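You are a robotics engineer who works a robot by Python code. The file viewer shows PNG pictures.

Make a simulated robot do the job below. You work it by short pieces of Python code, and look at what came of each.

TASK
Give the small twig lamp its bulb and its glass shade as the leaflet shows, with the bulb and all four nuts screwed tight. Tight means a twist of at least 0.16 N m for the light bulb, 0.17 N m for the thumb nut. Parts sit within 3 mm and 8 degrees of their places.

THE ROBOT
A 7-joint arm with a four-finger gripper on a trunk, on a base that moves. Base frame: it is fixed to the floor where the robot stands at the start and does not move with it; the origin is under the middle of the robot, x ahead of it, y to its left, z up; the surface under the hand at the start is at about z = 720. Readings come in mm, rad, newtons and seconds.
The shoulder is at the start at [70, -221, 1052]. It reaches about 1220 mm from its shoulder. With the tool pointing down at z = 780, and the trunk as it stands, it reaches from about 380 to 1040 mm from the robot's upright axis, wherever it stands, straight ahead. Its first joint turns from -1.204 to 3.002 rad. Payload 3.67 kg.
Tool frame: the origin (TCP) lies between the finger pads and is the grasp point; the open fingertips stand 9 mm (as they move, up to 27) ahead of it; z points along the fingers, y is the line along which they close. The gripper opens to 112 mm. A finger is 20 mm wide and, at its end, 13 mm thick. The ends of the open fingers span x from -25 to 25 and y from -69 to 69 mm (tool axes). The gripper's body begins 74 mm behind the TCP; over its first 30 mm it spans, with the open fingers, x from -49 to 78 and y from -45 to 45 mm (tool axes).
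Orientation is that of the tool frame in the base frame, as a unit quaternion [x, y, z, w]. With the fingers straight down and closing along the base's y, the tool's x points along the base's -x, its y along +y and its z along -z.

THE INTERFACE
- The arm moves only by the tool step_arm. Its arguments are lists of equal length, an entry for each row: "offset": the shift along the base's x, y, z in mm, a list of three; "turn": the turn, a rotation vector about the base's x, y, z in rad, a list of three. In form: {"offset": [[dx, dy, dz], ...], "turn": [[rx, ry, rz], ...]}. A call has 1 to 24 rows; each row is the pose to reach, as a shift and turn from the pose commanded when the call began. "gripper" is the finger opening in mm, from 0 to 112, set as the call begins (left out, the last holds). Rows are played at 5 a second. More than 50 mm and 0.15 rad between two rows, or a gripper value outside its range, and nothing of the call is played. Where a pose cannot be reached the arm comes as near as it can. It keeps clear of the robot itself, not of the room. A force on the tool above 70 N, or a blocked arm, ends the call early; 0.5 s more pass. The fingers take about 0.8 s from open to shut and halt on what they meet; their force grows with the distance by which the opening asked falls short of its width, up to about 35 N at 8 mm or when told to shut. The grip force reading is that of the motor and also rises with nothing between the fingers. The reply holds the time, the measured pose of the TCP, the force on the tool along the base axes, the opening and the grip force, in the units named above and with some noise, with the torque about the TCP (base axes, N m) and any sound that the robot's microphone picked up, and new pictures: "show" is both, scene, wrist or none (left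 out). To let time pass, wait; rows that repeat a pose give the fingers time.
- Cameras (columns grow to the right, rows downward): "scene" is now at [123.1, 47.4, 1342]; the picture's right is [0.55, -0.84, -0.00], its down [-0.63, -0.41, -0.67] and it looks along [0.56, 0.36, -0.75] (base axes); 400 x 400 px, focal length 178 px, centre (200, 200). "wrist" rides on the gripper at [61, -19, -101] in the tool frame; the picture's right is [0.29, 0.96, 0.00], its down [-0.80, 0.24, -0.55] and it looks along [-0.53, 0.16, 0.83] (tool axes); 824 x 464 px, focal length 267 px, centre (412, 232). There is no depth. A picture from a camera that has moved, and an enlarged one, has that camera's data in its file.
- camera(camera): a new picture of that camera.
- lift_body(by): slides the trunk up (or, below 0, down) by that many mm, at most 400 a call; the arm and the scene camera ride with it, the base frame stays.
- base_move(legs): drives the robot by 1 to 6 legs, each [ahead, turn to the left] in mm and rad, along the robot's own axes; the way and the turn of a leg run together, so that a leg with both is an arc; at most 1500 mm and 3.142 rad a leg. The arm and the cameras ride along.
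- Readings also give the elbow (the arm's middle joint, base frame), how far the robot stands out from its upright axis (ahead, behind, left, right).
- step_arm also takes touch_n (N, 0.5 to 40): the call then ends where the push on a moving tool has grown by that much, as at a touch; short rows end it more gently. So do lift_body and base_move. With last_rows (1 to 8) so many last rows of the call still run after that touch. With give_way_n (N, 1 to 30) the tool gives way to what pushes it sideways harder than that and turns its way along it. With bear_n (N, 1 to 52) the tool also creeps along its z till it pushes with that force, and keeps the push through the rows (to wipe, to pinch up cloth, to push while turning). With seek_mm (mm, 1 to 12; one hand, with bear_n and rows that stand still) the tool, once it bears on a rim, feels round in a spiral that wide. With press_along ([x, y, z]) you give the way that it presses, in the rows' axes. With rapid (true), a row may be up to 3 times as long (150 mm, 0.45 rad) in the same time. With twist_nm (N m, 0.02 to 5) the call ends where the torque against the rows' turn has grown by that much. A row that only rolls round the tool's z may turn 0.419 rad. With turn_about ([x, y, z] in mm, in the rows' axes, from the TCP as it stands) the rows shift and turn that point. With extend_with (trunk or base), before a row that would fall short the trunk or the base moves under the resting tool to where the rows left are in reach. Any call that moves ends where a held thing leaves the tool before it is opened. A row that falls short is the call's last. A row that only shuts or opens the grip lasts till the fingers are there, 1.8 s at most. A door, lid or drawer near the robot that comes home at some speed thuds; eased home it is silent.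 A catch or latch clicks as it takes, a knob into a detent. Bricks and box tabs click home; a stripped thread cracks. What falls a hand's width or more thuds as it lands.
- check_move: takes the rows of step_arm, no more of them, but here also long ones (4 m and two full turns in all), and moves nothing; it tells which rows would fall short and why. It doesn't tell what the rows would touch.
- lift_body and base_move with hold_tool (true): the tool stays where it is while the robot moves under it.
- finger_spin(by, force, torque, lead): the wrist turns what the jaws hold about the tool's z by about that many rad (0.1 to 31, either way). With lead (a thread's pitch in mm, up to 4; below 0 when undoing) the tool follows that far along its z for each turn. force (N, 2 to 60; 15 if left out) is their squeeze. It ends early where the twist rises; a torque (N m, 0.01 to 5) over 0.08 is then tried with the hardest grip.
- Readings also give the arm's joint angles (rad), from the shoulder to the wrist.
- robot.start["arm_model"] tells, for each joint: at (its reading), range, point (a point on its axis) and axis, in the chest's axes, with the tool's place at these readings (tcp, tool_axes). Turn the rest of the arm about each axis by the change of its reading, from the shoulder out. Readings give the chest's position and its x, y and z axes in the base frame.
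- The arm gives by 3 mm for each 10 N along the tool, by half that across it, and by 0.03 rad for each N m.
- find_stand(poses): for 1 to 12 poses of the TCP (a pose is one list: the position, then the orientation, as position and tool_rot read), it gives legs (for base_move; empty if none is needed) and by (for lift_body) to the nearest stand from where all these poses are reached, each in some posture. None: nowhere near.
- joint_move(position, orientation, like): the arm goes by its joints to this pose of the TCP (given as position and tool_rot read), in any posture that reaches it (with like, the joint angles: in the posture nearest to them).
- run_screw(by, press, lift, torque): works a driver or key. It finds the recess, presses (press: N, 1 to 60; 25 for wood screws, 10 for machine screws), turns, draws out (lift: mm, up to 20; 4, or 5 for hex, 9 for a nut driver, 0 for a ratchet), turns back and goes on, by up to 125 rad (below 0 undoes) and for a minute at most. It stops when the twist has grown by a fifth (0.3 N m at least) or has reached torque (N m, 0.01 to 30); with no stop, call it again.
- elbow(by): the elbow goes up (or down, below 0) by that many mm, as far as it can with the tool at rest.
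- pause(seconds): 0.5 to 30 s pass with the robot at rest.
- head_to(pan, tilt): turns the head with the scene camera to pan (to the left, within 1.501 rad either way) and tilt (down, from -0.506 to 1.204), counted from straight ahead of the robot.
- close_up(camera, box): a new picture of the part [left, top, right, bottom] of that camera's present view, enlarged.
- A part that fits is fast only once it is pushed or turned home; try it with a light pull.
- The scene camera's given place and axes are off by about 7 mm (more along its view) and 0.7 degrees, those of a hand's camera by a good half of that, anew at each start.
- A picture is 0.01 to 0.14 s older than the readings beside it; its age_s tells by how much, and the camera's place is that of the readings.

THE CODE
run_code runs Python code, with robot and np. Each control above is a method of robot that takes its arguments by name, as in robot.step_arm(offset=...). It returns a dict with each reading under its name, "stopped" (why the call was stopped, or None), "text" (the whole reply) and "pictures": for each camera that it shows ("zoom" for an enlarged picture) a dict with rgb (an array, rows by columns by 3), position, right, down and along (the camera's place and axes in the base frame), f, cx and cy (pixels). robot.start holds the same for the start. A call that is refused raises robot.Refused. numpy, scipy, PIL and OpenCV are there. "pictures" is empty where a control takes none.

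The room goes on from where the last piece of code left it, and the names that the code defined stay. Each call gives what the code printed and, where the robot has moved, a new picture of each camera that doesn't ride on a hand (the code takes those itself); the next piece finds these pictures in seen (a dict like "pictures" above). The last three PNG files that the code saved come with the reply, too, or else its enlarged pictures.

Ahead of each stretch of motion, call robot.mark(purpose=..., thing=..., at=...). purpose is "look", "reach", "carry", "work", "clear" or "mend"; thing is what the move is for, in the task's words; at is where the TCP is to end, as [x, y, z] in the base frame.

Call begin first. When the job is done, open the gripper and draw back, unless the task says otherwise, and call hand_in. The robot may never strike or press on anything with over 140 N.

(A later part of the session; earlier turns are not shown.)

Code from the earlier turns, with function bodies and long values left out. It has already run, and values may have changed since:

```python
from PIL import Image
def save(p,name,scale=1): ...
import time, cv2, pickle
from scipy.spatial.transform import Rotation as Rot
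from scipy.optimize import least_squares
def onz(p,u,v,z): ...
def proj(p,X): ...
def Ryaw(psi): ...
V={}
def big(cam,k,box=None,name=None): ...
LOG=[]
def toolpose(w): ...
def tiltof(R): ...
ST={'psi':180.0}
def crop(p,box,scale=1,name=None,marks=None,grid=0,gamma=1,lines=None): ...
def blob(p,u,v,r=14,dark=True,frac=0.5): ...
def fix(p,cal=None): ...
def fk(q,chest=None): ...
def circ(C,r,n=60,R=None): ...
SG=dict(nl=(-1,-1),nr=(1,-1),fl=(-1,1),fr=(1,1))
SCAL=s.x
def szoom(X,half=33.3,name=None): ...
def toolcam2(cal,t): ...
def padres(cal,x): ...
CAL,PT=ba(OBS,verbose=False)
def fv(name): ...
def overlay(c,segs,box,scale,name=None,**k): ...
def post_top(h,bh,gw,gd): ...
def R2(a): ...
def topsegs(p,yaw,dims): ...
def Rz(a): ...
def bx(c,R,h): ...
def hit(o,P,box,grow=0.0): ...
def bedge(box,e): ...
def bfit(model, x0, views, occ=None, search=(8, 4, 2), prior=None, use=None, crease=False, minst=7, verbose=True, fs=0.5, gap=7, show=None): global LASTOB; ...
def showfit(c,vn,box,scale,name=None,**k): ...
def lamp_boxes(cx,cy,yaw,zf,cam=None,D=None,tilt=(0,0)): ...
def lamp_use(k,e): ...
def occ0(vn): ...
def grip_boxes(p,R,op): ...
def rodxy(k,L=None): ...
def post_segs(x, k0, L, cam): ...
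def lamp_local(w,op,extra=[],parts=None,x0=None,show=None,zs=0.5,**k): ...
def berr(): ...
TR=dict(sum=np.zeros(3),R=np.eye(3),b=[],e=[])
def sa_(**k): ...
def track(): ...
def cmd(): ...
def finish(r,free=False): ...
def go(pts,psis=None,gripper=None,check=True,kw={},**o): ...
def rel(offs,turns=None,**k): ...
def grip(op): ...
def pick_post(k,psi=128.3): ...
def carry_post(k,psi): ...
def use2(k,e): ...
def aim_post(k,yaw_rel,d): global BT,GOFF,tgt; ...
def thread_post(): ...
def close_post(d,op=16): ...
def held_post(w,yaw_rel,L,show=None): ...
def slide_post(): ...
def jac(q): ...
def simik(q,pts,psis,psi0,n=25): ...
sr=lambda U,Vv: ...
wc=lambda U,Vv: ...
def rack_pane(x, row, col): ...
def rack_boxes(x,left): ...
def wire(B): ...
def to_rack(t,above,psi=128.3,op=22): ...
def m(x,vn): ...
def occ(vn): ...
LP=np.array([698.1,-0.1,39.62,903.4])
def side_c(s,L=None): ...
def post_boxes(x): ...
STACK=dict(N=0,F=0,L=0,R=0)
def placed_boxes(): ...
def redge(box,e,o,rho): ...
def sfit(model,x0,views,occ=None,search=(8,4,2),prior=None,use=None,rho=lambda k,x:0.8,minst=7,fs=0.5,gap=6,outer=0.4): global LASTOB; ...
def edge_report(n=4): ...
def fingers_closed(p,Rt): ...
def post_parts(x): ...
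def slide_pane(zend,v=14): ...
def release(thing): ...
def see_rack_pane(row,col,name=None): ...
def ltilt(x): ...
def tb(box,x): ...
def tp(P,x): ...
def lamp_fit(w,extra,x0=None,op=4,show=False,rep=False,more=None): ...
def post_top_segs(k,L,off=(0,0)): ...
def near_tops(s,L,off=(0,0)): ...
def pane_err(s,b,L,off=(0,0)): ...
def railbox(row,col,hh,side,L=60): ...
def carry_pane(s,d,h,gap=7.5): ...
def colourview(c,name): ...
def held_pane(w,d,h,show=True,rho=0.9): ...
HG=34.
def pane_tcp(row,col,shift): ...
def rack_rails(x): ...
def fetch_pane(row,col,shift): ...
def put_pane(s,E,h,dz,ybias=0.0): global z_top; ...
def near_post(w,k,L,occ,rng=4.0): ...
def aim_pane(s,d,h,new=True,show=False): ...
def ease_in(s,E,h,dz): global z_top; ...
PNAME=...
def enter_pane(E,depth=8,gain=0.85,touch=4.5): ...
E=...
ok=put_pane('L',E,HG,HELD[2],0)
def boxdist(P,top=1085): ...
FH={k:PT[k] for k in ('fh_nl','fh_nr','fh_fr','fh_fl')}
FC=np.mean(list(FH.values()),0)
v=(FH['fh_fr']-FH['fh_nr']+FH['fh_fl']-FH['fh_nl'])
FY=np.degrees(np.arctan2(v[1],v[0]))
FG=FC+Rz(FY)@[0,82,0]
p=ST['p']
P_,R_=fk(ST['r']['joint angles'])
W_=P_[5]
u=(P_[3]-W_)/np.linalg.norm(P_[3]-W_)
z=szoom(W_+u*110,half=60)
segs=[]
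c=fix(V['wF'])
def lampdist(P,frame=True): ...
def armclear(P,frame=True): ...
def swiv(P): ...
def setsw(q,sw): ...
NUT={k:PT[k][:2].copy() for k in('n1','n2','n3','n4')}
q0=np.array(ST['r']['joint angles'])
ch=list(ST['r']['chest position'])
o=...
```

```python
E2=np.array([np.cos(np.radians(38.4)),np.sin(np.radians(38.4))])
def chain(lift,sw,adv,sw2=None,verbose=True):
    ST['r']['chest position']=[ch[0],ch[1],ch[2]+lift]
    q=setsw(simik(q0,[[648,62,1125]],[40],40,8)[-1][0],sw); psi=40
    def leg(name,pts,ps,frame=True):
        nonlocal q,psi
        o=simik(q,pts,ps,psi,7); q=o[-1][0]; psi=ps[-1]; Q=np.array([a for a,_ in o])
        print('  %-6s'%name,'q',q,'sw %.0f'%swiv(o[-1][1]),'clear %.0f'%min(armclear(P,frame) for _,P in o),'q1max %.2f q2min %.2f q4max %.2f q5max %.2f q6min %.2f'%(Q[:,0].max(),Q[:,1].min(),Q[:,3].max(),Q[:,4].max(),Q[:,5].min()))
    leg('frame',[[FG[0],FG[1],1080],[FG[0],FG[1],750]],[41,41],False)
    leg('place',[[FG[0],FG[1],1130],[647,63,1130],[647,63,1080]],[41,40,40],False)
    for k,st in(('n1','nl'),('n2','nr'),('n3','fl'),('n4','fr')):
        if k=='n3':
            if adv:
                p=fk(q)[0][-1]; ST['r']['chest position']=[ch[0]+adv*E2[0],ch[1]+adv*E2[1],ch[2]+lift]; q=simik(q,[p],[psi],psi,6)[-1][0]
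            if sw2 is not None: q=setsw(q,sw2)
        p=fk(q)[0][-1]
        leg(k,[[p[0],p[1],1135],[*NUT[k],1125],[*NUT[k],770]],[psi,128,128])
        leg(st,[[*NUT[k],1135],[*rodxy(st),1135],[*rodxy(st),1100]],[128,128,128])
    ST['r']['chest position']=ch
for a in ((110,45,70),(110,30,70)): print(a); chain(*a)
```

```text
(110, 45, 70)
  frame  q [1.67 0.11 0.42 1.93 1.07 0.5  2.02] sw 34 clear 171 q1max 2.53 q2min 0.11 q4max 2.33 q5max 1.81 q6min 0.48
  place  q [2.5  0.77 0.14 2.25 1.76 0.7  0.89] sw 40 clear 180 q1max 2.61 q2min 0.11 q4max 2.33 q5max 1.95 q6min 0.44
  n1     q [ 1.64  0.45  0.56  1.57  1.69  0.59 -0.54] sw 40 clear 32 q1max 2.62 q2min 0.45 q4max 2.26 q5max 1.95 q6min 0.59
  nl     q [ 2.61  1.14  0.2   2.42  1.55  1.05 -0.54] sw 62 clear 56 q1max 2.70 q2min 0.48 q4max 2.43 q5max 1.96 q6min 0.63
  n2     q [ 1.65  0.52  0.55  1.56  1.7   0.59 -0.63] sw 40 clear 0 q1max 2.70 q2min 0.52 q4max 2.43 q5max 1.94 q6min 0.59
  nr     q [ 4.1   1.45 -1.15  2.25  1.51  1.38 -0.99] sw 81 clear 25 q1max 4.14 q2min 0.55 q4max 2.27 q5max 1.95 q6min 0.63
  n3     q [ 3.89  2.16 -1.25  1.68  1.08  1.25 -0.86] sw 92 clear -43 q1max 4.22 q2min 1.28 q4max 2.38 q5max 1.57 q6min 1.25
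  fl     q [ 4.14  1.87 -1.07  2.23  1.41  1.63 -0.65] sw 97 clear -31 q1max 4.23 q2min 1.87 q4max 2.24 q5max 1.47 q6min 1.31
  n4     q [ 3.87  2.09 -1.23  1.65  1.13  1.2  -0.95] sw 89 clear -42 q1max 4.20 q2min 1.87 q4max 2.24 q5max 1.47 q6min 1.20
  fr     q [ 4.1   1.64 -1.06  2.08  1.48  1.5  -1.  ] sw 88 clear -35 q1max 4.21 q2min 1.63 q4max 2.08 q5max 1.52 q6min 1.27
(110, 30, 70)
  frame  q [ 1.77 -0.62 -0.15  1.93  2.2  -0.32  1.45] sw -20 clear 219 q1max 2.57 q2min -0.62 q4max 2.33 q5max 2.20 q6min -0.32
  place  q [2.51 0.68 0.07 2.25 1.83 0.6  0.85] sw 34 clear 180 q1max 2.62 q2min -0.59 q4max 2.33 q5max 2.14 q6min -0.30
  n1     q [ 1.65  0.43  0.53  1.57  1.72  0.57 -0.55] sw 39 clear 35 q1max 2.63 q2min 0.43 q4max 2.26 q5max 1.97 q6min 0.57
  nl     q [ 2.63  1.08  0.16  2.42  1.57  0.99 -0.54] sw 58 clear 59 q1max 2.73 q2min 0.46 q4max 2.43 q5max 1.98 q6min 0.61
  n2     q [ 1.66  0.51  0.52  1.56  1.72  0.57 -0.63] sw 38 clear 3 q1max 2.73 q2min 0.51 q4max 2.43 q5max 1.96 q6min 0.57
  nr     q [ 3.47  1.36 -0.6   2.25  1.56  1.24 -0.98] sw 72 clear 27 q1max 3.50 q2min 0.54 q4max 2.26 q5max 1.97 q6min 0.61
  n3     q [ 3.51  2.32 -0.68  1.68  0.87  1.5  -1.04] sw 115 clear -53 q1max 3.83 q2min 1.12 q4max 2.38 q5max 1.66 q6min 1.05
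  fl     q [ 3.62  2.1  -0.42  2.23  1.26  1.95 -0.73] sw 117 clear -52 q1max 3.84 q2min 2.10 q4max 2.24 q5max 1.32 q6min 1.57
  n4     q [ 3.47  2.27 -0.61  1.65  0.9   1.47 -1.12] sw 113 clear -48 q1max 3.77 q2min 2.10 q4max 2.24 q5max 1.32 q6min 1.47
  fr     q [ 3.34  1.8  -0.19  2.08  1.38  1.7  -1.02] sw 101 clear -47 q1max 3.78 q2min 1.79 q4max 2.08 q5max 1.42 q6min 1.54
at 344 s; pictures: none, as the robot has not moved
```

```python
def chain(lift,sw,adv,sw2=None):
    ST['r']['chest position']=[ch[0],ch[1],ch[2]+lift]
    q=setsw(simik(q0,[[648,62,1172]],[40],40,8)[-1][0],sw); psi=40; print('  start q',q,'elbow',fk(q)[0][3].round())
    def leg(name,pts,ps,frame=True):
        nonlocal q,psi
        o=simik(q,pts,ps,psi,6); q=o[-1][0]; psi=ps[-1]; Q=np.array([a for a,_ in o])
        print('  %-6s'%name,'q',q,'sw %.0f'%swiv(o[-1][1]),'clear %.0f'%min(armclear(P,frame) for _,P in o),'q1max %.2f q2min %.2f q4max %.2f q5max %.2f q6min %.2f'%(Q[:,0].max(),Q[:,1].min(),Q[:,3].max(),Q[:,4].max(),Q[:,5].min()))
    leg('frame',[[FG[0],FG[1],1080],[FG[0],FG[1],750]],[41,41],False)
    leg('place',[[FG[0],FG[1],1130],[647,63,1130],[647,63,1080]],[41,40,40],False)
    for k,st in(('n1','nl'),('n2','fl'),('n4','fr'),('n3','nr')):
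        p=fk(q)[0][-1]
        leg('over',[[p[0],p[1],1135],[*NUT[k],1125]],[psi,128])
        if k=='n2':
            p=fk(q)[0][-1]; ST['r']['chest position']=[ch[0]+adv*E2[0],ch[1]+adv*E2[1],ch[2]+lift]; q=simik(q,[p],[psi],psi,6)[-1][0]
            print('     swivel there %.0f'%swiv(fk(q)[0]))
            if sw2 is not None: q=setsw(q,sw2)
        leg(k,[[*NUT[k],770]],[128])
        leg(st,[[*NUT[k],1135],[*rodxy(st),1135],[*rodxy(st),1100]],[128,128,128])
    ST['r']['chest position']=ch
for a in ((110,55,70,15),(110,55,70,0)): print(a); chain(*a)
```

```text
(110, 55, 70, 15)
  start q [2.65 0.95 0.27 2.26 1.84 1.01 0.82] elbow [ 593. -348. 1639.]
  frame  q [1.64 0.17 0.48 1.93 1.08 0.57 1.95] sw 39 clear 154 q1max 2.55 q2min 0.17 q4max 2.33 q5max 1.82 q6min 0.57
  place  q [2.47 0.86 0.21 2.25 1.71 0.8  0.91] sw 46 clear 180 q1max 2.58 q2min 0.18 q4max 2.33 q5max 1.88 q6min 0.56
  over   q [ 2.15  0.65  0.69  1.87  1.92  1.   -0.65] sw 52 clear 189 q1max 2.59 q2min 0.65 q4max 2.26 q5max 1.92 q6min 0.81
  n1     q [ 1.63  0.47  0.59  1.57  1.66  0.62 -0.54] sw 43 clear 27 q1max 2.07 q2min 0.47 q4max 1.86 q5max 1.86 q6min 0.62
  nl     q [ 2.57  1.19  0.26  2.42  1.53  1.12 -0.55] sw 65 clear 57 q1max 2.67 q2min 0.50 q4max 2.43 q5max 1.93 q6min 0.67
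  over   q [ 2.18  0.72  0.64  1.87  1.92  1.01 -0.73] sw 53 clear 192 q1max 2.67 q2min 0.72 q4max 2.43 q5max 1.92 q6min 1.00
     swivel there 54
  n2     q [ 1.8   0.12  0.02  1.74  2.51  0.08 -1.05] sw 3 clear 53 q1max 2.36 q2min 0.12 q4max 2.03 q5max 2.54 q6min 0.08
  fl     q [ 2.54  0.34 -0.11  2.23  2.44  0.33 -1.17] sw 12 clear 58 q1max 2.62 q2min 0.13 q4max 2.24 q5max 2.55 q6min 0.11
  over   q [ 2.51  0.5  -0.07  1.96  2.46  0.58 -1.33] sw 20 clear 192 q1max 2.62 q2min 0.34 q4max 2.24 q5max 2.46 q6min 0.34
  n4     q [ 1.81  0.44  0.02  1.65  2.4   0.18 -1.25] sw 8 clear 19 q1max 2.40 q2min 0.44 q4max 1.94 q5max 2.44 q6min 0.18
  fr     q [ 2.62  0.61 -0.28  2.08  2.34  0.49 -1.4 ] sw 20 clear 30 q1max 2.70 q2min 0.44 q4max 2.08 q5max 2.45 q6min 0.22
  over   q [ 2.49  0.43 -0.    1.99  2.47  0.56 -1.24] sw 19 clear 192 q1max 2.70 q2min 0.43 q4max 2.08 q5max 2.47 q6min 0.50
  n3     q [ 1.8   0.33  0.03  1.68  2.41  0.15 -1.15] sw 7 clear 28 q1max 2.38 q2min 0.33 q4max 1.97 q5max 2.45 q6min 0.15
  nr     q [ 2.79  0.56 -0.59  2.37  2.17  0.27 -1.37] sw 13 clear 37 q1max 2.91 q2min 0.34 q4max 2.38 q5max 2.47 q6min 0.18
(110, 55, 70, 0)
  start q [2.65 0.95 0.27 2.26 1.84 1.01 0.82] elbow [ 593. -348. 1639.]
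  frame  q [1.64 0.17 0.48 1.93 1.08 0.57 1.95] sw 39 clear 154 q1max 2.55 q2min 0.17 q4max 2.33 q5max 1.82 q6min 0.57
  place  q [2.47 0.86 0.21 2.25 1.71 0.8  0.91] sw 46 clear 180 q1max 2.58 q2min 0.18 q4max 2.33 q5max 1.88 q6min 0.56
  over   q [ 2.15  0.65  0.69  1.87  1.92  1.   -0.65] sw 52 clear 189 q1max 2.59 q2min 0.65 q4max 2.26 q5max 1.92 q6min 0.81
  n1     q [ 1.63  0.47  0.59  1.57  1.66  0.62 -0.54] sw 43 clear 27 q1max 2.07 q2min 0.47 q4max 1.86 q5max 1.86 q6min 0.62
  nl     q [ 2.57  1.19  0.26  2.42  1.53  1.12 -0.55] sw 65 clear 57 q1max 2.67 q2min 0.50 q4max 2.43 q5max 1.93 q6min 0.67
  over   q [ 2.18  0.72  0.64  1.87  1.92  1.01 -0.73] sw 53 clear 192 q1max 2.67 q2min 0.72 q4max 2.43 q5max 1.92 q6min 1.00
     swivel there 54
  n2     q [ 1.8   0.08 -0.02  1.73  3.14  0.07 -1.65] sw -0 clear 56 q1max 2.36 q2min 0.06 q4max 2.03 q5max 3.14 q6min 0.07
  fl     q [ 2.51  0.18 -0.2   2.23  3.06  0.26 -1.75] sw 1 clear 59 q1max 2.58 q2min 0.05 q4max 2.24 q5max 3.14 q6min 0.09
  over   q [ 2.47  0.26 -0.23  1.96  3.03  0.48 -1.81] sw 3 clear 192 q1max 2.58 q2min 0.16 q4max 2.24 q5max 3.06 q6min 0.27
  n4     q [ 1.8   0.35 -0.07  1.65  3.03  0.14 -1.81] sw 1 clear 22 q1max 2.37 q2min 0.28 q4max 1.94 q5max 3.03 q6min 0.14
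  fr     q [ 2.54  0.39 -0.39  2.08  2.94  0.37 -1.92] sw 4 clear 32 q1max 2.60 q2min 0.26 q4max 2.08 q5max 3.03 q6min 0.17
  over   q [ 2.47  0.19 -0.17  1.99  3.06  0.46 -1.74] sw 2 clear 192 q1max 2.60 q2min 0.19 q4max 2.08 q5max 3.06 q6min 0.38
  n3     q [ 1.8   0.25 -0.05  1.68  3.07  0.11 -1.75] sw 1 clear 29 q1max 2.36 q2min 0.20 q4max 1.97 q5max 3.07 q6min 0.11
  nr     q [ 2.69  0.43 -0.62  2.37  2.83  0.17 -2.  ] sw 3 clear 38 q1max 2.77 q2min 0.18 q4max 2.38 q5max 3.07 q6min 0.14
at 344 s; pictures: none, as the robot has not moved
```

```python
release(PNAME)
robot.mark(purpose='reach',thing='top frame',at=[float(FG[0]),float(FG[1]),750.])
r=robot.lift_body(by=110); LOG.append(r); TR['b']=[]; finish(r)
r=robot.elbow(by=float(1639-r['elbow'][2])); LOG.append(r); TR['b']=[]; finish(r)
def realP(): return fk(np.array(ST['r']['joint angles']))[0]
print('swivel',swiv(realP()),r['trunk travel left (down, up)'])
o=simik(ST['r']['joint angles'],[[FG[0],FG[1],1080],[FG[0],FG[1],750]],[41,41],40,6); print(o[-1][0],min(armclear(P,False) for _,P in o))
```

```text
t 345.0 | p [ 647.96   62.62 1061.58] psi 39.66 tilt [0.27 0.38] | rd [648.9, 61.8, 1062.8] F [0.1, -0.2, 0.2] T [0.04, -0.02, -0.03] open 19.7 gf 0.1
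    q [1.78 1.32 1.36 2.26 1.6  1.53 0.91] elbow [ 627. -420. 1300.] ['mean force: [0.3, 0.26, -0.03]']
t 346.9 | p [ 647.79   61.82 1172.94] psi 39.70 tilt [0.32 0.28] | rd [649.0, 62.2, 1173.2] F [0.6, 0.0, 0.2] T [0.0, -0.01, 0.0] open 19.7 gf 0.1
    q [1.8  1.32 1.35 2.26 1.61 1.53 0.91] elbow [ 627. -420. 1413.] 
t 350.0 | p [ 648.     61.36 1173.1 ] psi 39.68 tilt [0.28 0.24] | rd [649.2, 61.8, 1173.3] F [-0.2, -0.3, -0.6] T [0.01, 0.01, -0.02] open 19.7 gf 0.1
    q [2.63 1.   0.31 2.26 1.81 1.05 0.84] elbow [ 595. -359. 1622.] 
swivel 57.870589351630514 [-833.0, 7.0]
[1.62 0.19 0.51 1.93 1.09 0.6  1.92] 146.52622014807835
at 350 s; pictures: scene
```

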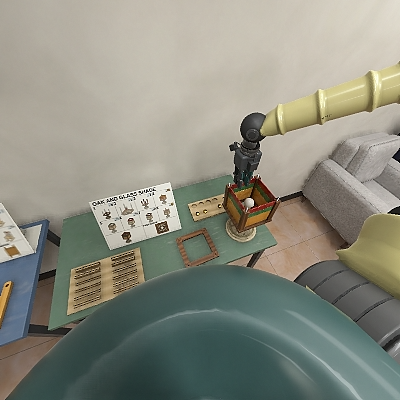

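```python
p=ST['p'].copy(); FG=FC+[0.5,0.4,0]+Rz(FY)@[0,82,0]
go([[FG[0],FG[1],1130],[FG[0],FG[1],785]],[FY,FY],gripper=46,rnd=110)
w=big('wrist',4,[206,0,824,348],'wT'); c=fix(w)
def frame_boxes(C,R,th=10,bar=28):
    hb=bar/2; m=96-hb; out={}
    for k,s in (('barN',-1),('barF',1)): out[k]=bx(C+R@[s*m,0,-th/2],R,[hb,96,th/2])
    for k,s in (('barR',-1),('barL',1)): out[k]=bx(C+R@[0,s*m,-th/2],R,[96,hb,th/2])
    return out
def fholes(C,R): return {k:C+R@[b*80,-a*80,0] for k,(a,b) in SG.items()}
overlay(c,wire(frame_boxes(FC,Rz(FY))),[0,0,2472,1392],0.55,'a.png',marks=[proj(c,X) for X in fholes(FC,Rz(FY)).values()])
```

```text
t 353.5 | p [441.22 276.54 785.75] psi 41.55 tilt [ 0.11 -0.45] | rd [441.4, 275.6, 786.0] F [0.0, -0.5, -0.2] T [0.01, 0.01, -0.03] open 46.1 gf 0.1
    q [1.68 0.21 0.52 1.99 1.14 0.61 1.89] elbow [ 649.  116. 1413.]
at 353 s; pictures: scene, a.png
```

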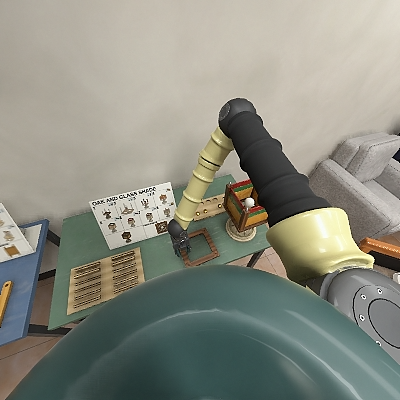

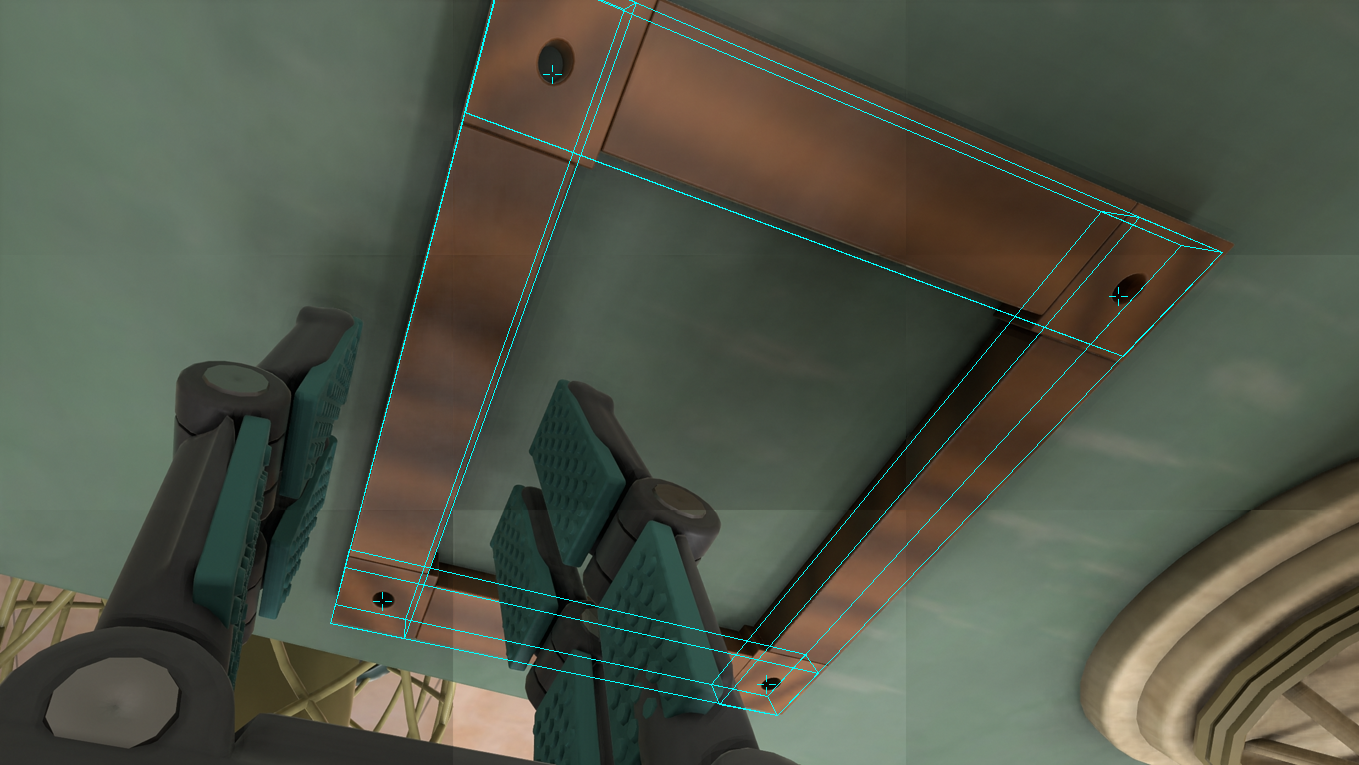

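```python
def circle_fit(c,model,x0,search=(10,5,3),prior=None,occ=(),minst=5,n=40,fs=0.6):
    # model(x)-> list of (centre, R, radius)
    x=np.array(x0,float); img=cv2.GaussianBlur(c['rgb'].astype(np.float32),(0,0),0.8); H,W=img.shape[:2]
    th=np.linspace(0,2*np.pi,n,endpoint=False); U=np.stack([np.cos(th),np.sin(th),0*th],1)
    def pts(x): return [C+(U*r)@R.T for C,R,r in model(x)]
    for sr in search:
        ob=[]
        for i,P in enumerate(pts(x)):
            Q=proj(c,P); T=np.roll(Q,-1,0)-np.roll(Q,1,0); N=np.stack([-T[:,1],T[:,0]],1); N/=np.linalg.norm(N,axis=1)[:,None]
            ok=(Q[:,0]>sr+3)&(Q[:,0]<W-sr-3)&(Q[:,1]>sr+3)&(Q[:,1]<H-sr-3)
            for b in occ: ok&=~hit(c['position'],P,b,0.5)
            s=np.arange(-sr-0.5,sr+0.51,0.25); G=Q[:,None]+s[None,:,None]*N[:,None]-0.5
            pr=cv2.remap(img,G[...,0].astype(np.float32),G[...,1].astype(np.float32),cv2.INTER_CUBIC); g=np.linalg.norm(pr[:,4:]-pr[:,:-4],axis=2); j=g.argmax(1)
            ok&=(g.max(1)>minst)&(j>0)&(j<g.shape[1]-1); ob.append((ok,Q+N*s[2:-2][j][:,None],N))
        def res(x): return np.r_[np.concatenate([((proj(c,P)-E)*N).sum(1)[ok] for P,(ok,E,N) in zip(pts(x),ob)]),prior(x) if prior else []]
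        s_=least_squares(res,x,loss='cauchy',f_scale=max(fs,sr/4),x_scale='jac'); x=s_.x
    print('circle fit mad %.2f'%np.median(np.abs(s_.fun)),[int(o[0].sum()) for o in ob]); return x
def fpose(x): return np.array(x[:3]),Rot.from_rotvec(np.radians([x[4],x[5],0])).as_matrix()@Rz(x[3])
clicks=dict(fl=(555,61),fr=(1128,288),nl=(383,601),nr=(770,684))
s=least_squares(lambda x:np.r_[np.concatenate([proj(c,fholes(*fpose(x))[k])-np.array(v)/0.55 for k,v in clicks.items()]),x[4:]*2],np.r_[FC,FY,0,0]); print(s.x,s.fun)
x=circle_fit(c,lambda x:[(X,fpose(x)[1],x[6]) for X in fholes(*fpose(x)).values()],np.r_[s.x,3.6],search=(6,3,2)); print(x); FX=x
C,R=fpose(x)
y=sfit(lambda y,vn:frame_boxes(C,R,y[0],y[1]),[10,28],{'w':c},occ=lambda vn:grip_boxes(ST['p'],ST['R'],46),use=lambda k,e:(e[0]==1 if k in('barN','barF') else e[0]==0),search=(10,5,3)); print('thick, bar',y); edge_report()
ims=[crop(c,[u-60,v-60,u+60,v+60],3,lines=[proj(c,circ(X,x[6],R=R))]) for X in fholes(C,R).values() for u,v in [proj(c,X)]]
M=Image.new('RGB',(1440,360))
for i,im in enumerate(ims): M.paste(im,(i*360,0))
M.save('a.png')
print('bar middle in tool',ST['R'].T@(C+R@[0,96-y[1]/2,0]-ST['p']))
```

```text
[497.33 215.34 732.33  41.55   0.1    0.18] [-0.01  0.01 -0.09  0.42 -0.7  -0.16  0.95 -0.5   0.2   0.35]
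circle fit mad 0.25 [40, 40, 36, 38]
[497.59 215.01 732.28  41.51  -0.06   0.05   3.84]
thick, bar [19.28 27.89]
[('barN', (1, 1, -1), 19, 0.7), ('barF', (1, -1, -1), 41, 0.0), ('barF', (1, 1, 1), 49, 1.1), ('barR', (0, -1, 1), 50, 0.9), ('barL', (0, -1, 1), 40, 0.1), ('barL', (0, 1, -1), 43, 0.0)]
bar middle in tool [ 1.64  1.01 53.48]
at 353 s; pictures: a.png
```

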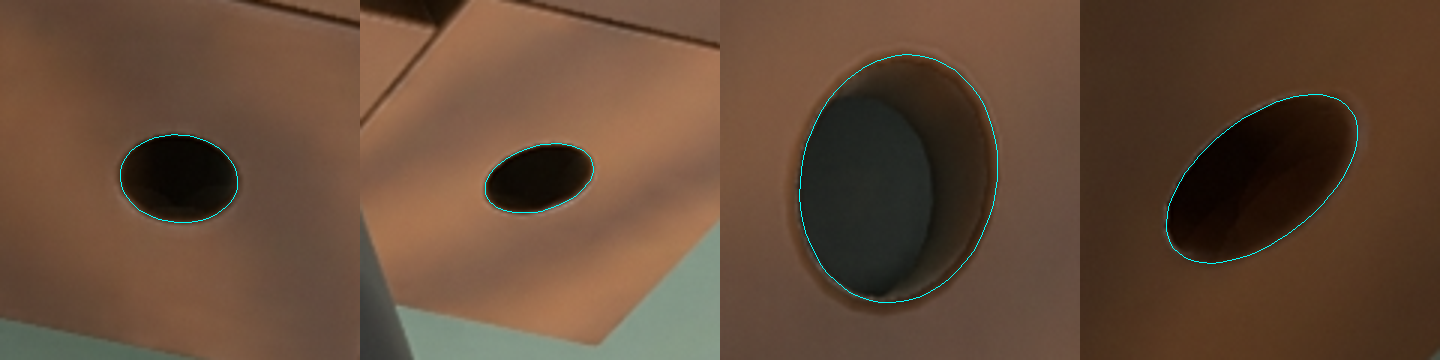

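```python
v=ST['R']@[1.4,0.9,0]
rel([[v[0]*0.5,v[1]*0.5,-13],[v[0],v[1],-27],[v[0],v[1],-33],[v[0],v[1],-35.5]])
grip(18)
def held_frame(w,x0,op):
    c=fix(w); p,Rt=toolpose(w)
    def pose(x): return p+Rt@x[:3],Rt@Rot.from_rotvec(np.radians(x[3:6])).as_matrix()@np.diag([1,-1,-1.])
    occ=grip_boxes(p,Rt,op); occ=[(b[0],b[1],b[2]-(0 if i==0 else 1.5)) for i,b in enumerate(occ)]
    x=sfit(lambda x,vn:frame_boxes(*pose(x),11,27.9),x0,{'w':c},occ=lambda vn:occ,use=lambda k,e:(e[0]==1 and e[1]==1) if k in('barN','barF') else (e[0]==0 and e[2]==1),search=(25,12,6,3),outer=0.8,prior=lambda x:(x-x0)/[3,1,2,2,1,1])
    print('by edges',x); x1=x.copy()
    x=circle_fit(c,lambda x:[(X,pose(x)[1],3.84) for X in fholes(*pose(x)).values()],x,search=(7,4,2),occ=occ,prior=lambda x:(x-x1)/[1,1,1,0.3,0.3,0.3]); print('by holes',x)
    C,R=pose(x); overlay(c,wire(frame_boxes(C,R,11)),[0,0,c['rgb'].shape[1],1392],0.5,'a.png',marks=[proj(c,X) for X in fholes(C,R).values()])
    return x,C,R
print(ST['r']['opening'])
```

```text
t 354.7 | p [443.12 277.03 749.41] psi 41.45 tilt [ 0.04 -0.37] | rd [444.0, 276.6, 750.2] F [-0.4, -0.3, 0.5] T [0.02, 0.02, 0.01] open 46.1 gf 0.2
    q [1.62 0.2  0.52 1.93 1.11 0.6  1.89] elbow [ 651.  123. 1377.] 
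t 355.4 | p [443.18 276.14 749.6 ] psi 41.63 tilt [ 0.04 -0.25] | rd [443.5, 276.2, 750.3] F [-0.1, -0.5, 0.0] T [0.11, 0.09, 0.03] open 28.2 gf 33.7
    q [1.62 0.2  0.52 1.93 1.1  0.6  1.89] elbow [ 652.  123. 1376.] ['mean force: [-0.1, 0.27, -0.03]']
28.2
at 355 s; pictures: scene
```

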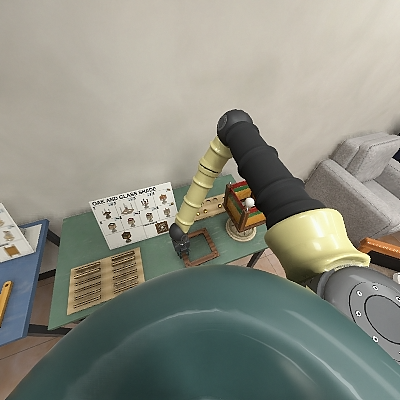

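```python
tL=side_c('L')
robot.mark(purpose='carry',thing='top frame',at=[float(tL[0]),float(tL[1]),1083.])
p=ST['p'].copy()
go([p[0],p[1],p[2]+60],FY,vmax=20)
w=big('wrist',4,[206,0,824,348],'wT2')
FH_,C,R=held_frame(w,np.array([0,82,17.7,0,0,0.]),28.2); print('tilt of frame',tiltof(R))
```

```text
t 356.9 | p [444.3  275.88 809.48] psi 41.52 tilt [-0.  -0.1] | rd [443.7, 277.6, 810.7] F [-0.7, -0.2, -2.1] T [0.11, 0.09, 0.01] open 28.2 gf 34.0
    q [1.73 0.22 0.52 2.02 1.17 0.61 1.87] elbow [ 652.  109. 1432.] 
by edges [-0.4  82.13 18.12  0.37  0.16 -0.02]
circle fit mad 0.44 [0, 0, 34, 35]
by holes [-0.41 81.93 17.23  1.11  0.2  -0.04]
tilt of frame [ 0.59 -0.87]
at 357 s; pictures: scene, a.png
```

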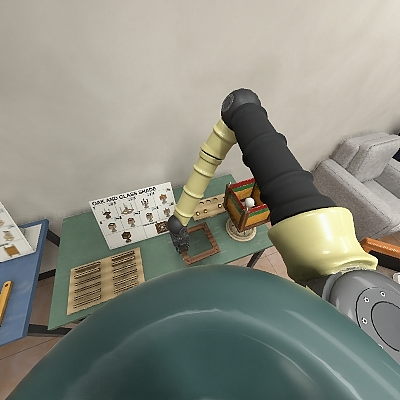

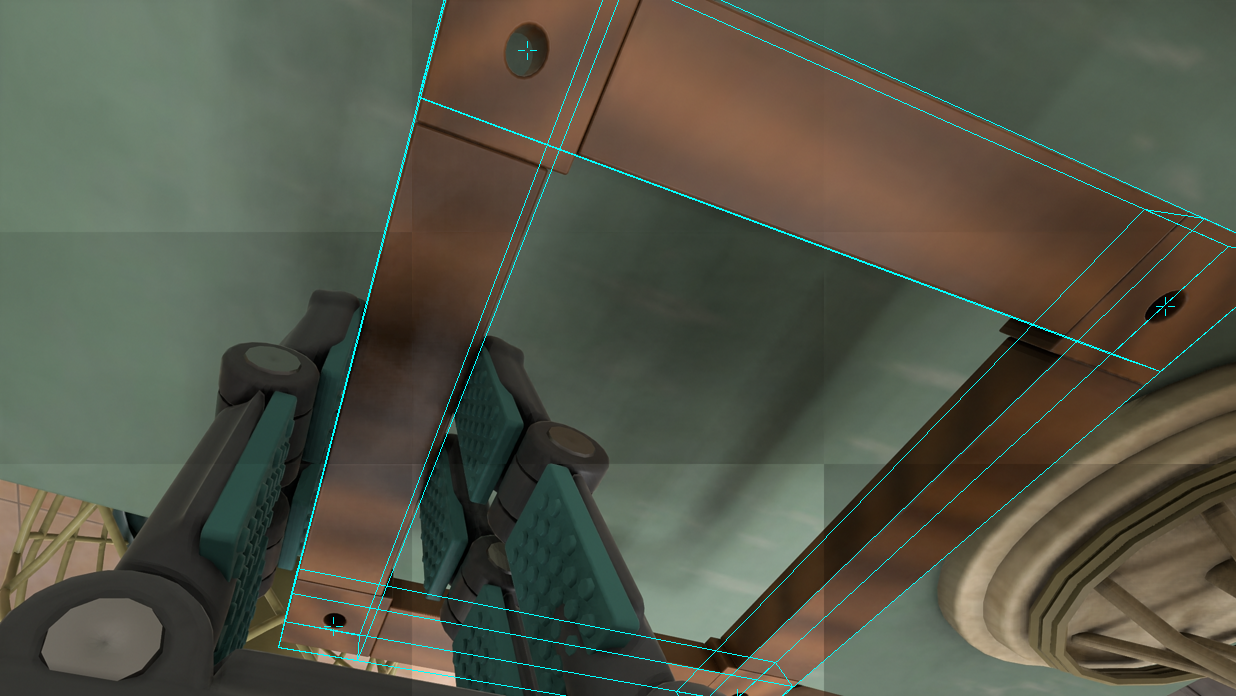

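```python
def held_frame(w,x0,op,show=True):
    c=fix(w); p,Rt=toolpose(w)
    def pose(x): return p+Rt@x[:3],Rt@Rot.from_rotvec(np.radians(x[3:6])).as_matrix()@np.diag([1,-1,-1.])
    x=circle_fit(c,lambda x:[(X,pose(x)[1],3.84) for X in fholes(*pose(x)).values()],x0,search=(9,5,3,2),prior=lambda x:(x-x0)/[1,1,1,1,1,1]); print('by holes',x)
    C,R=pose(x)
    if show:
        ims=[crop(c,[u-70,v-70,u+70,v+70],2.4,lines=[proj(c,circ(X,3.84,R=R))],gamma=0.7) for X in fholes(C,R).values() for u,v in [proj(c,X)]]
        M=Image.new('RGB',(1344,336))
        for i,im in enumerate(ims): M.paste(im,(i*336,0))
        M.save('b.png')
    return x,C,R
w=big('wrist',4,[206,0,824,464],'wT2')
FH_,C,R=held_frame(w,np.array([-0.4,82,17.7,0.8,0.1,0.]),28.2); print(tiltof(R))
c=fix(w)
y=sfit(lambda y,vn:frame_boxes(C,R,y[0],y[1]),[14,28],{'w':c},occ=lambda vn:grip_boxes(ST['p'],ST['R'],28),use=lambda k,e:(e[0]==1 if k in('barN','barF') else e[0]==0),search=(10,5,3),outer=0.9); print('thick, bar',y); edge_report()
```

```text
circle fit mad 0.28 [40, 28, 30, 37]
by holes [-0.22 82.17 18.39  0.34  0.06  0.08]
[ 0.18 -0.2 ]
thick, bar [13.94 27.97]
[('barF', (1, -1, -1), 41, 1.0), ('barF', (1, 1, 1), 40, -0.5), ('barR', (0, -1, 1), 46, 1.1), ('barR', (0, 1, -1), 35, -0.0), ('barL', (0, -1, 1), 22, -0.3), ('barL', (0, 1, -1), 13, -1.2)]
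at 357 s; pictures: b.png
```

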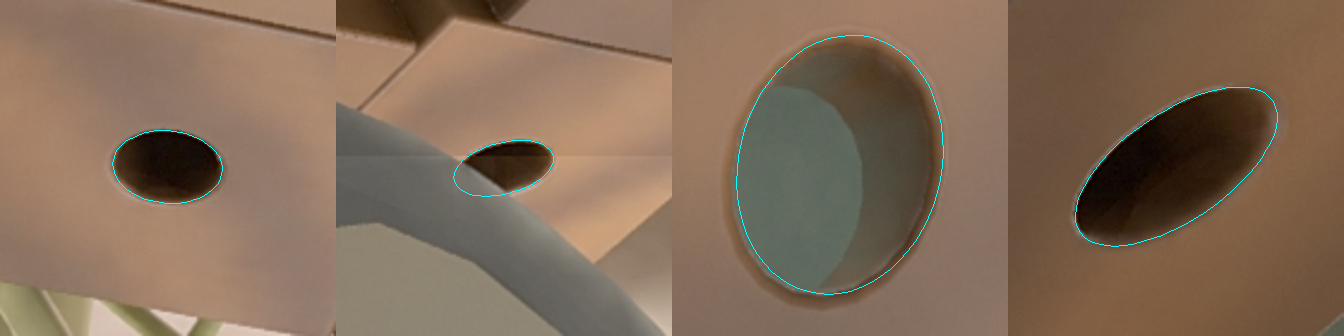

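```python
psi=LP[2]; Rg=Ryaw(psi); Cg=np.r_[LP[:2]+[1.2,0.4],0]
t=Cg-Rg@[FH_[0],FH_[1],0]; t[2]=1079+8+32.4; print(t)
p=ST['p'].copy()
go([[p[0],p[1],1140],[t[0],t[1],1140],t],[FY,psi,psi],rnd=[65,18],vmax=36)
w=big('wrist',4,[206,0,824,464],'wT3'); c=fix(w)
FH_,C,R=held_frame(w,FH_,28.2,show=False)
crop(w,[500,0,2472,1500],0.65,'a.png',lines=[[proj(c,A),proj(c,Bq)] for A,Bq in near_tops('L',np.r_[LP,0,0])],grid=200)
z=szoom([700,0,1040],half=36); crop(z,[0,0,400,400],2.2,'b.png')
```

```text
[ 647.07   63.74 1119.4 ]
t 361.2 | p [ 645.13   63.65 1118.79] psi 39.94 tilt [-0.24  0.04] | rd [645.9, 63.4, 1120.9] F [0.1, -0.5, -1.0] T [0.09, 0.11, -0.02] open 28.2 gf 33.8
    q [2.53 0.96 0.28 2.26 1.74 0.95 0.88] elbow [ 614. -330. 1615.] 
circle fit mad 0.28 [40, 32, 35, 38]
by holes [-0.18 82.17 18.37  0.32  0.08  0.07]
at 361 s; pictures: scene, a.png, b.png
```

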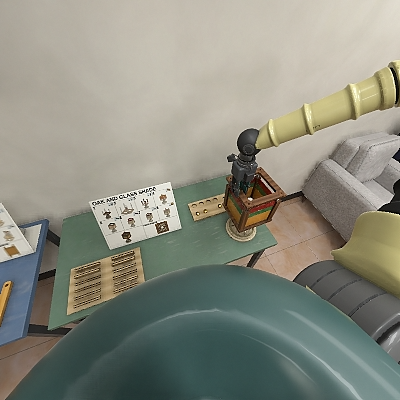

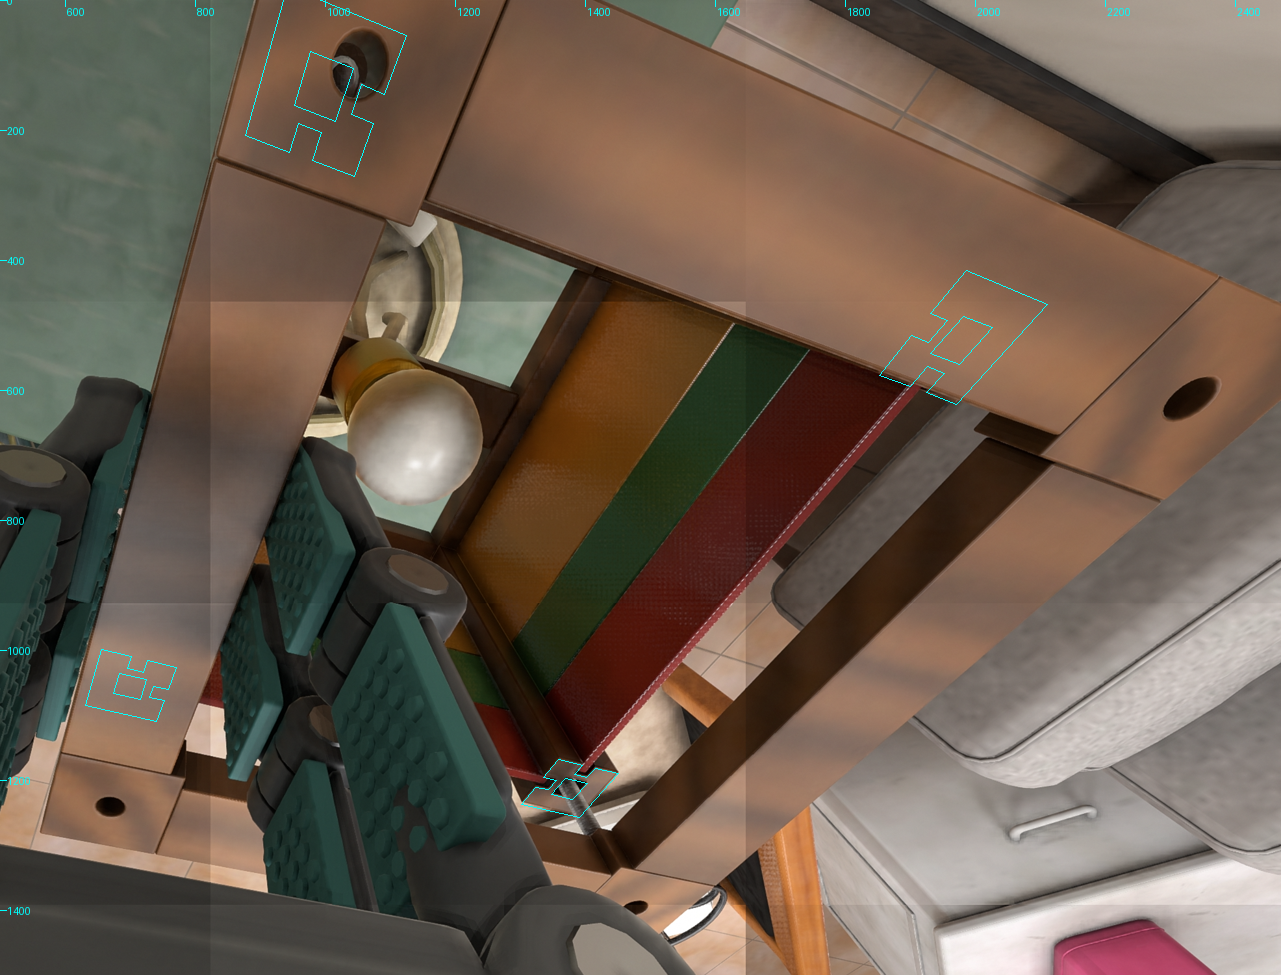

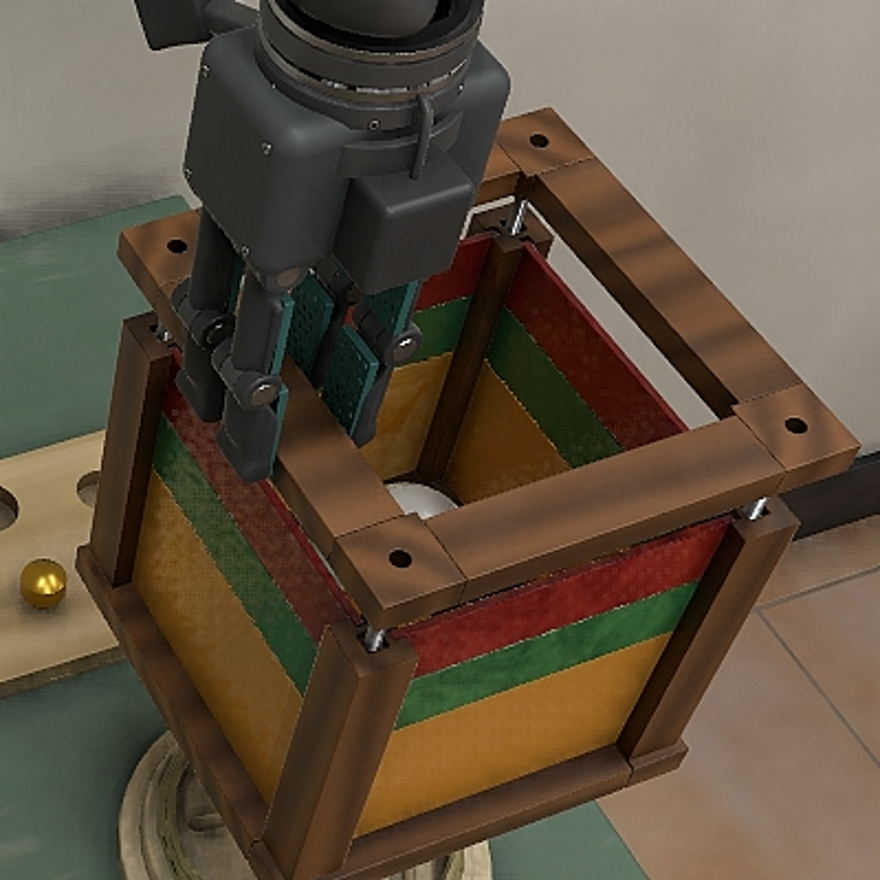

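```python
L0=np.r_[LP,0,0]; L0[3]+=0.5
FB=list(frame_boxes(C,R,14).values())
off=near_post(w,'nr',L0,FB+grip_boxes(ST['p'],ST['R'],28)[:0],3.5)
def studtip(k,L): return np.r_[rodxy(k,L),L[3]+175.7]
im1=crop(w,[960,20,1130,190],5,grid=20,gamma=0.7,lines=[proj(c,circ(studtip('fl',L0),2.1)),proj(c,circ(fholes(C,R)['fl']-R[:,2]*14,3.8,R=R))]); im1.save('a.png')
overlay(c,near_tops('L',L0,off)+[(np.r_[rodxy('nr',L0)+off,1054],np.r_[rodxy('nr',L0)+off,1079])],[1280,1130,1480,1330],4,'b.png',gamma=0.7,grid=20)
print({k:(X-R[:,2]*14)-studtip(k,L0) for k,X in fholes(C,R).items()})
```

```text
near post off [0.5 1.5] n 125 peak 6.30 mean 2.74
{'nl': array([-0.58,  0.24,  7.38]), 'nr': array([-0.04,  0.69,  5.96]), 'fl': array([-1.03,  0.78,  7.17]), 'fr': array([-0.49,  1.23,  5.75])}
at 361 s; pictures: a.png, b.png
```

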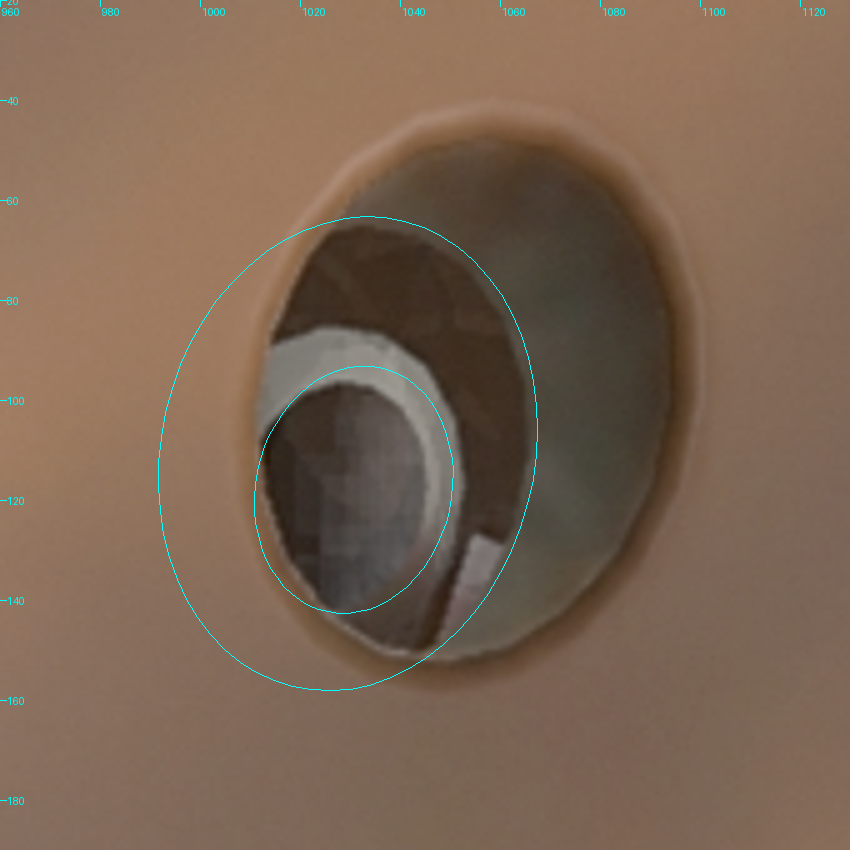

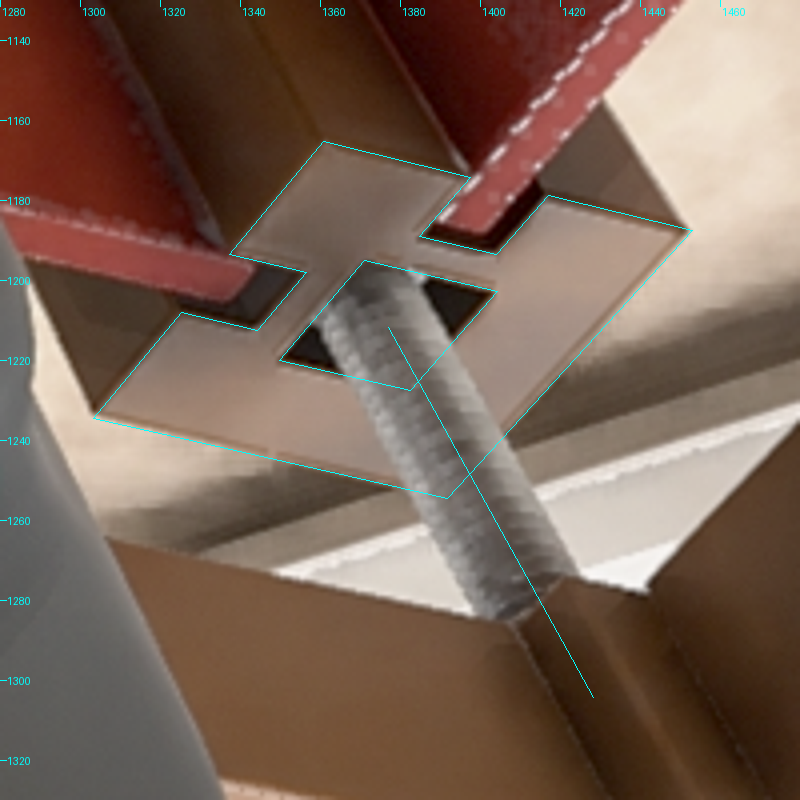

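```python
v=np.array([0.45,-0.6]); z0=ST['p'][2]
r=rel([[v[0]*0.6,v[1]*0.6,-2.5]]+[[v[0],v[1],-z] for z in (5,7.5,10,13,16.5,20)],touch_n=4.5)
zseat=903.9+150+32.4
if not r['stopped'] and np.abs(r['ft_force']).max()<5:
    r=slide_pane(zseat-0.6)
z=szoom([700,0,1040],half=36); crop(z,[0,0,400,400],2.2,'b.png'); save(ST['w'],'a.png')
```

```text
t 363.1 | p [ 647.63   63.31 1099.88] psi 39.86 tilt [-0.14  0.11] | rd [647.0, 62.2, 1099.5] F [0.5, 1.2, -2.4] T [0.15, 0.05, 0.0] open 28.2 gf 34.1
    q [2.49 0.95 0.28 2.25 1.71 0.92 0.9 ] elbow [ 619. -322. 1610.] 
t 364.3 | p [ 647.35   63.4  1087.08] psi 39.79 tilt [ 0.08 -0.15] | rd [648.8, 62.7, 1085.4] F [-0.9, -0.4, -0.5] T [-0.06, -0.04, -0.07] open 28.2 gf 33.8
    q [2.46 0.94 0.28 2.25 1.68 0.9  0.92] elbow [ 628. -312. 1604.] 
short of seat by 1.4
at 364 s; pictures: scene, b.png, a.png
```

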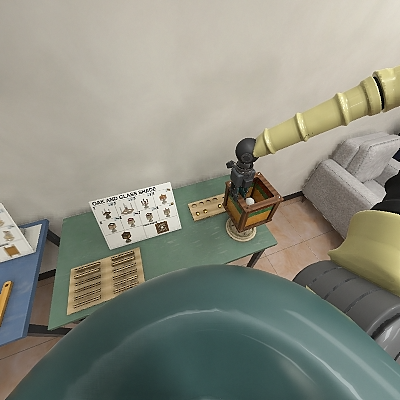

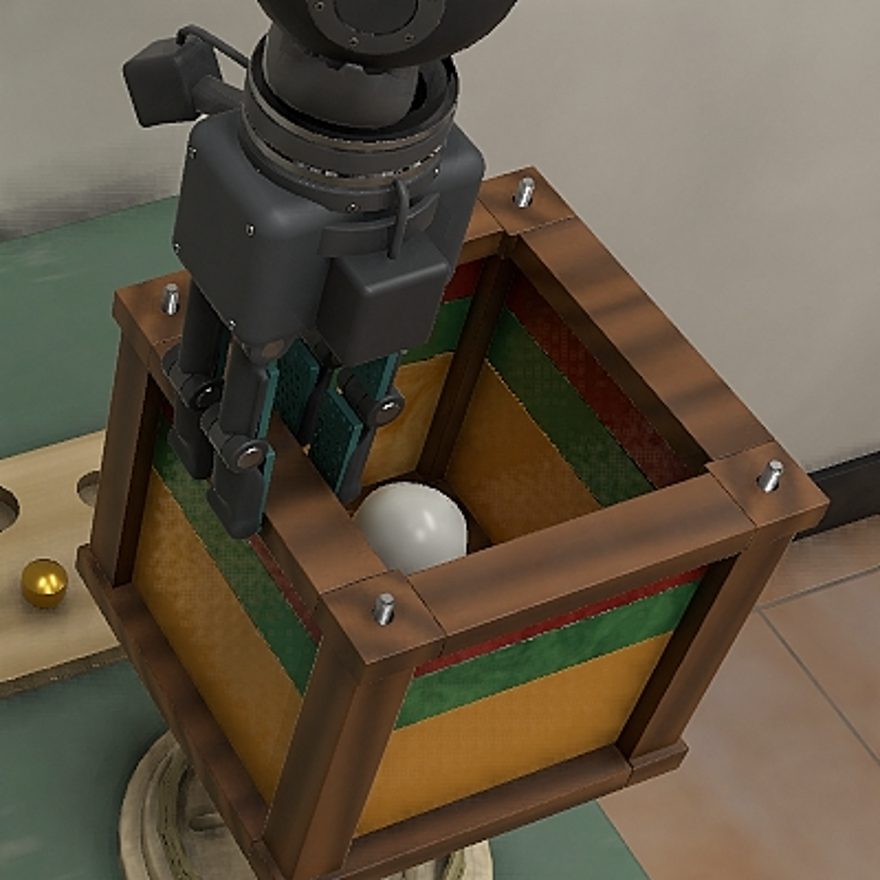

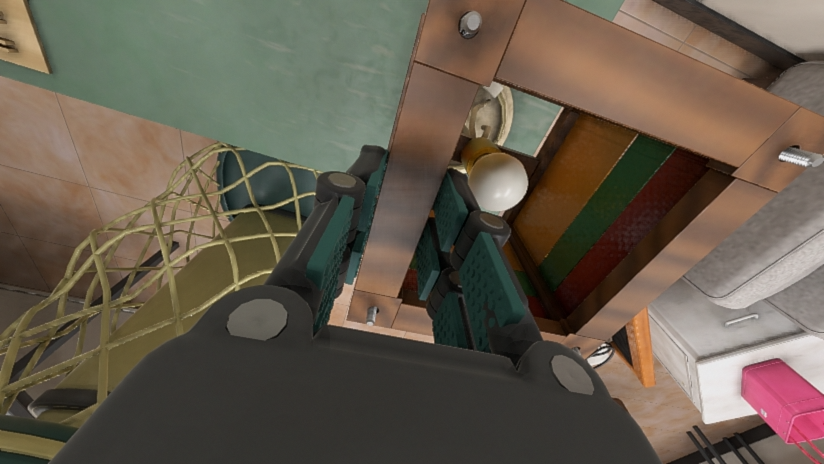

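```python
ims=[]
for vn,k,hw in (('w1','n1',45),('wF','n1',80),('wC','n3',90),('wK4','n2',50),('wD','n4',70)):
    c=fv(vn); u,v=proj(c,np.r_[NUT[k],747]); ims.append(crop(c,[u-hw,v-hw,u+hw,v+hw],160/hw,gamma=0.7,lines=[proj(c,circ(np.r_[NUT[k],752],13))]))
c=fix(V['s0'],SCAL); u,v=proj(c,np.r_[NUT['n1'],745]); ims.append(crop(c,[u-25,v-25,u+25,v+25],6.4,gamma=0.7,lines=[proj(c,circ(np.r_[NUT['n1'],752],13))]))
M=Image.new('RGB',(960,640))
for i,im in enumerate(ims): M.paste(im,((i%3)*320,(i//3)*320))
M.save('a.png')
c=V['w1']; crop(c,[870,940,930,1010],10,'b.png')
```

```text
at 364 s; pictures: a.png, b.png
```

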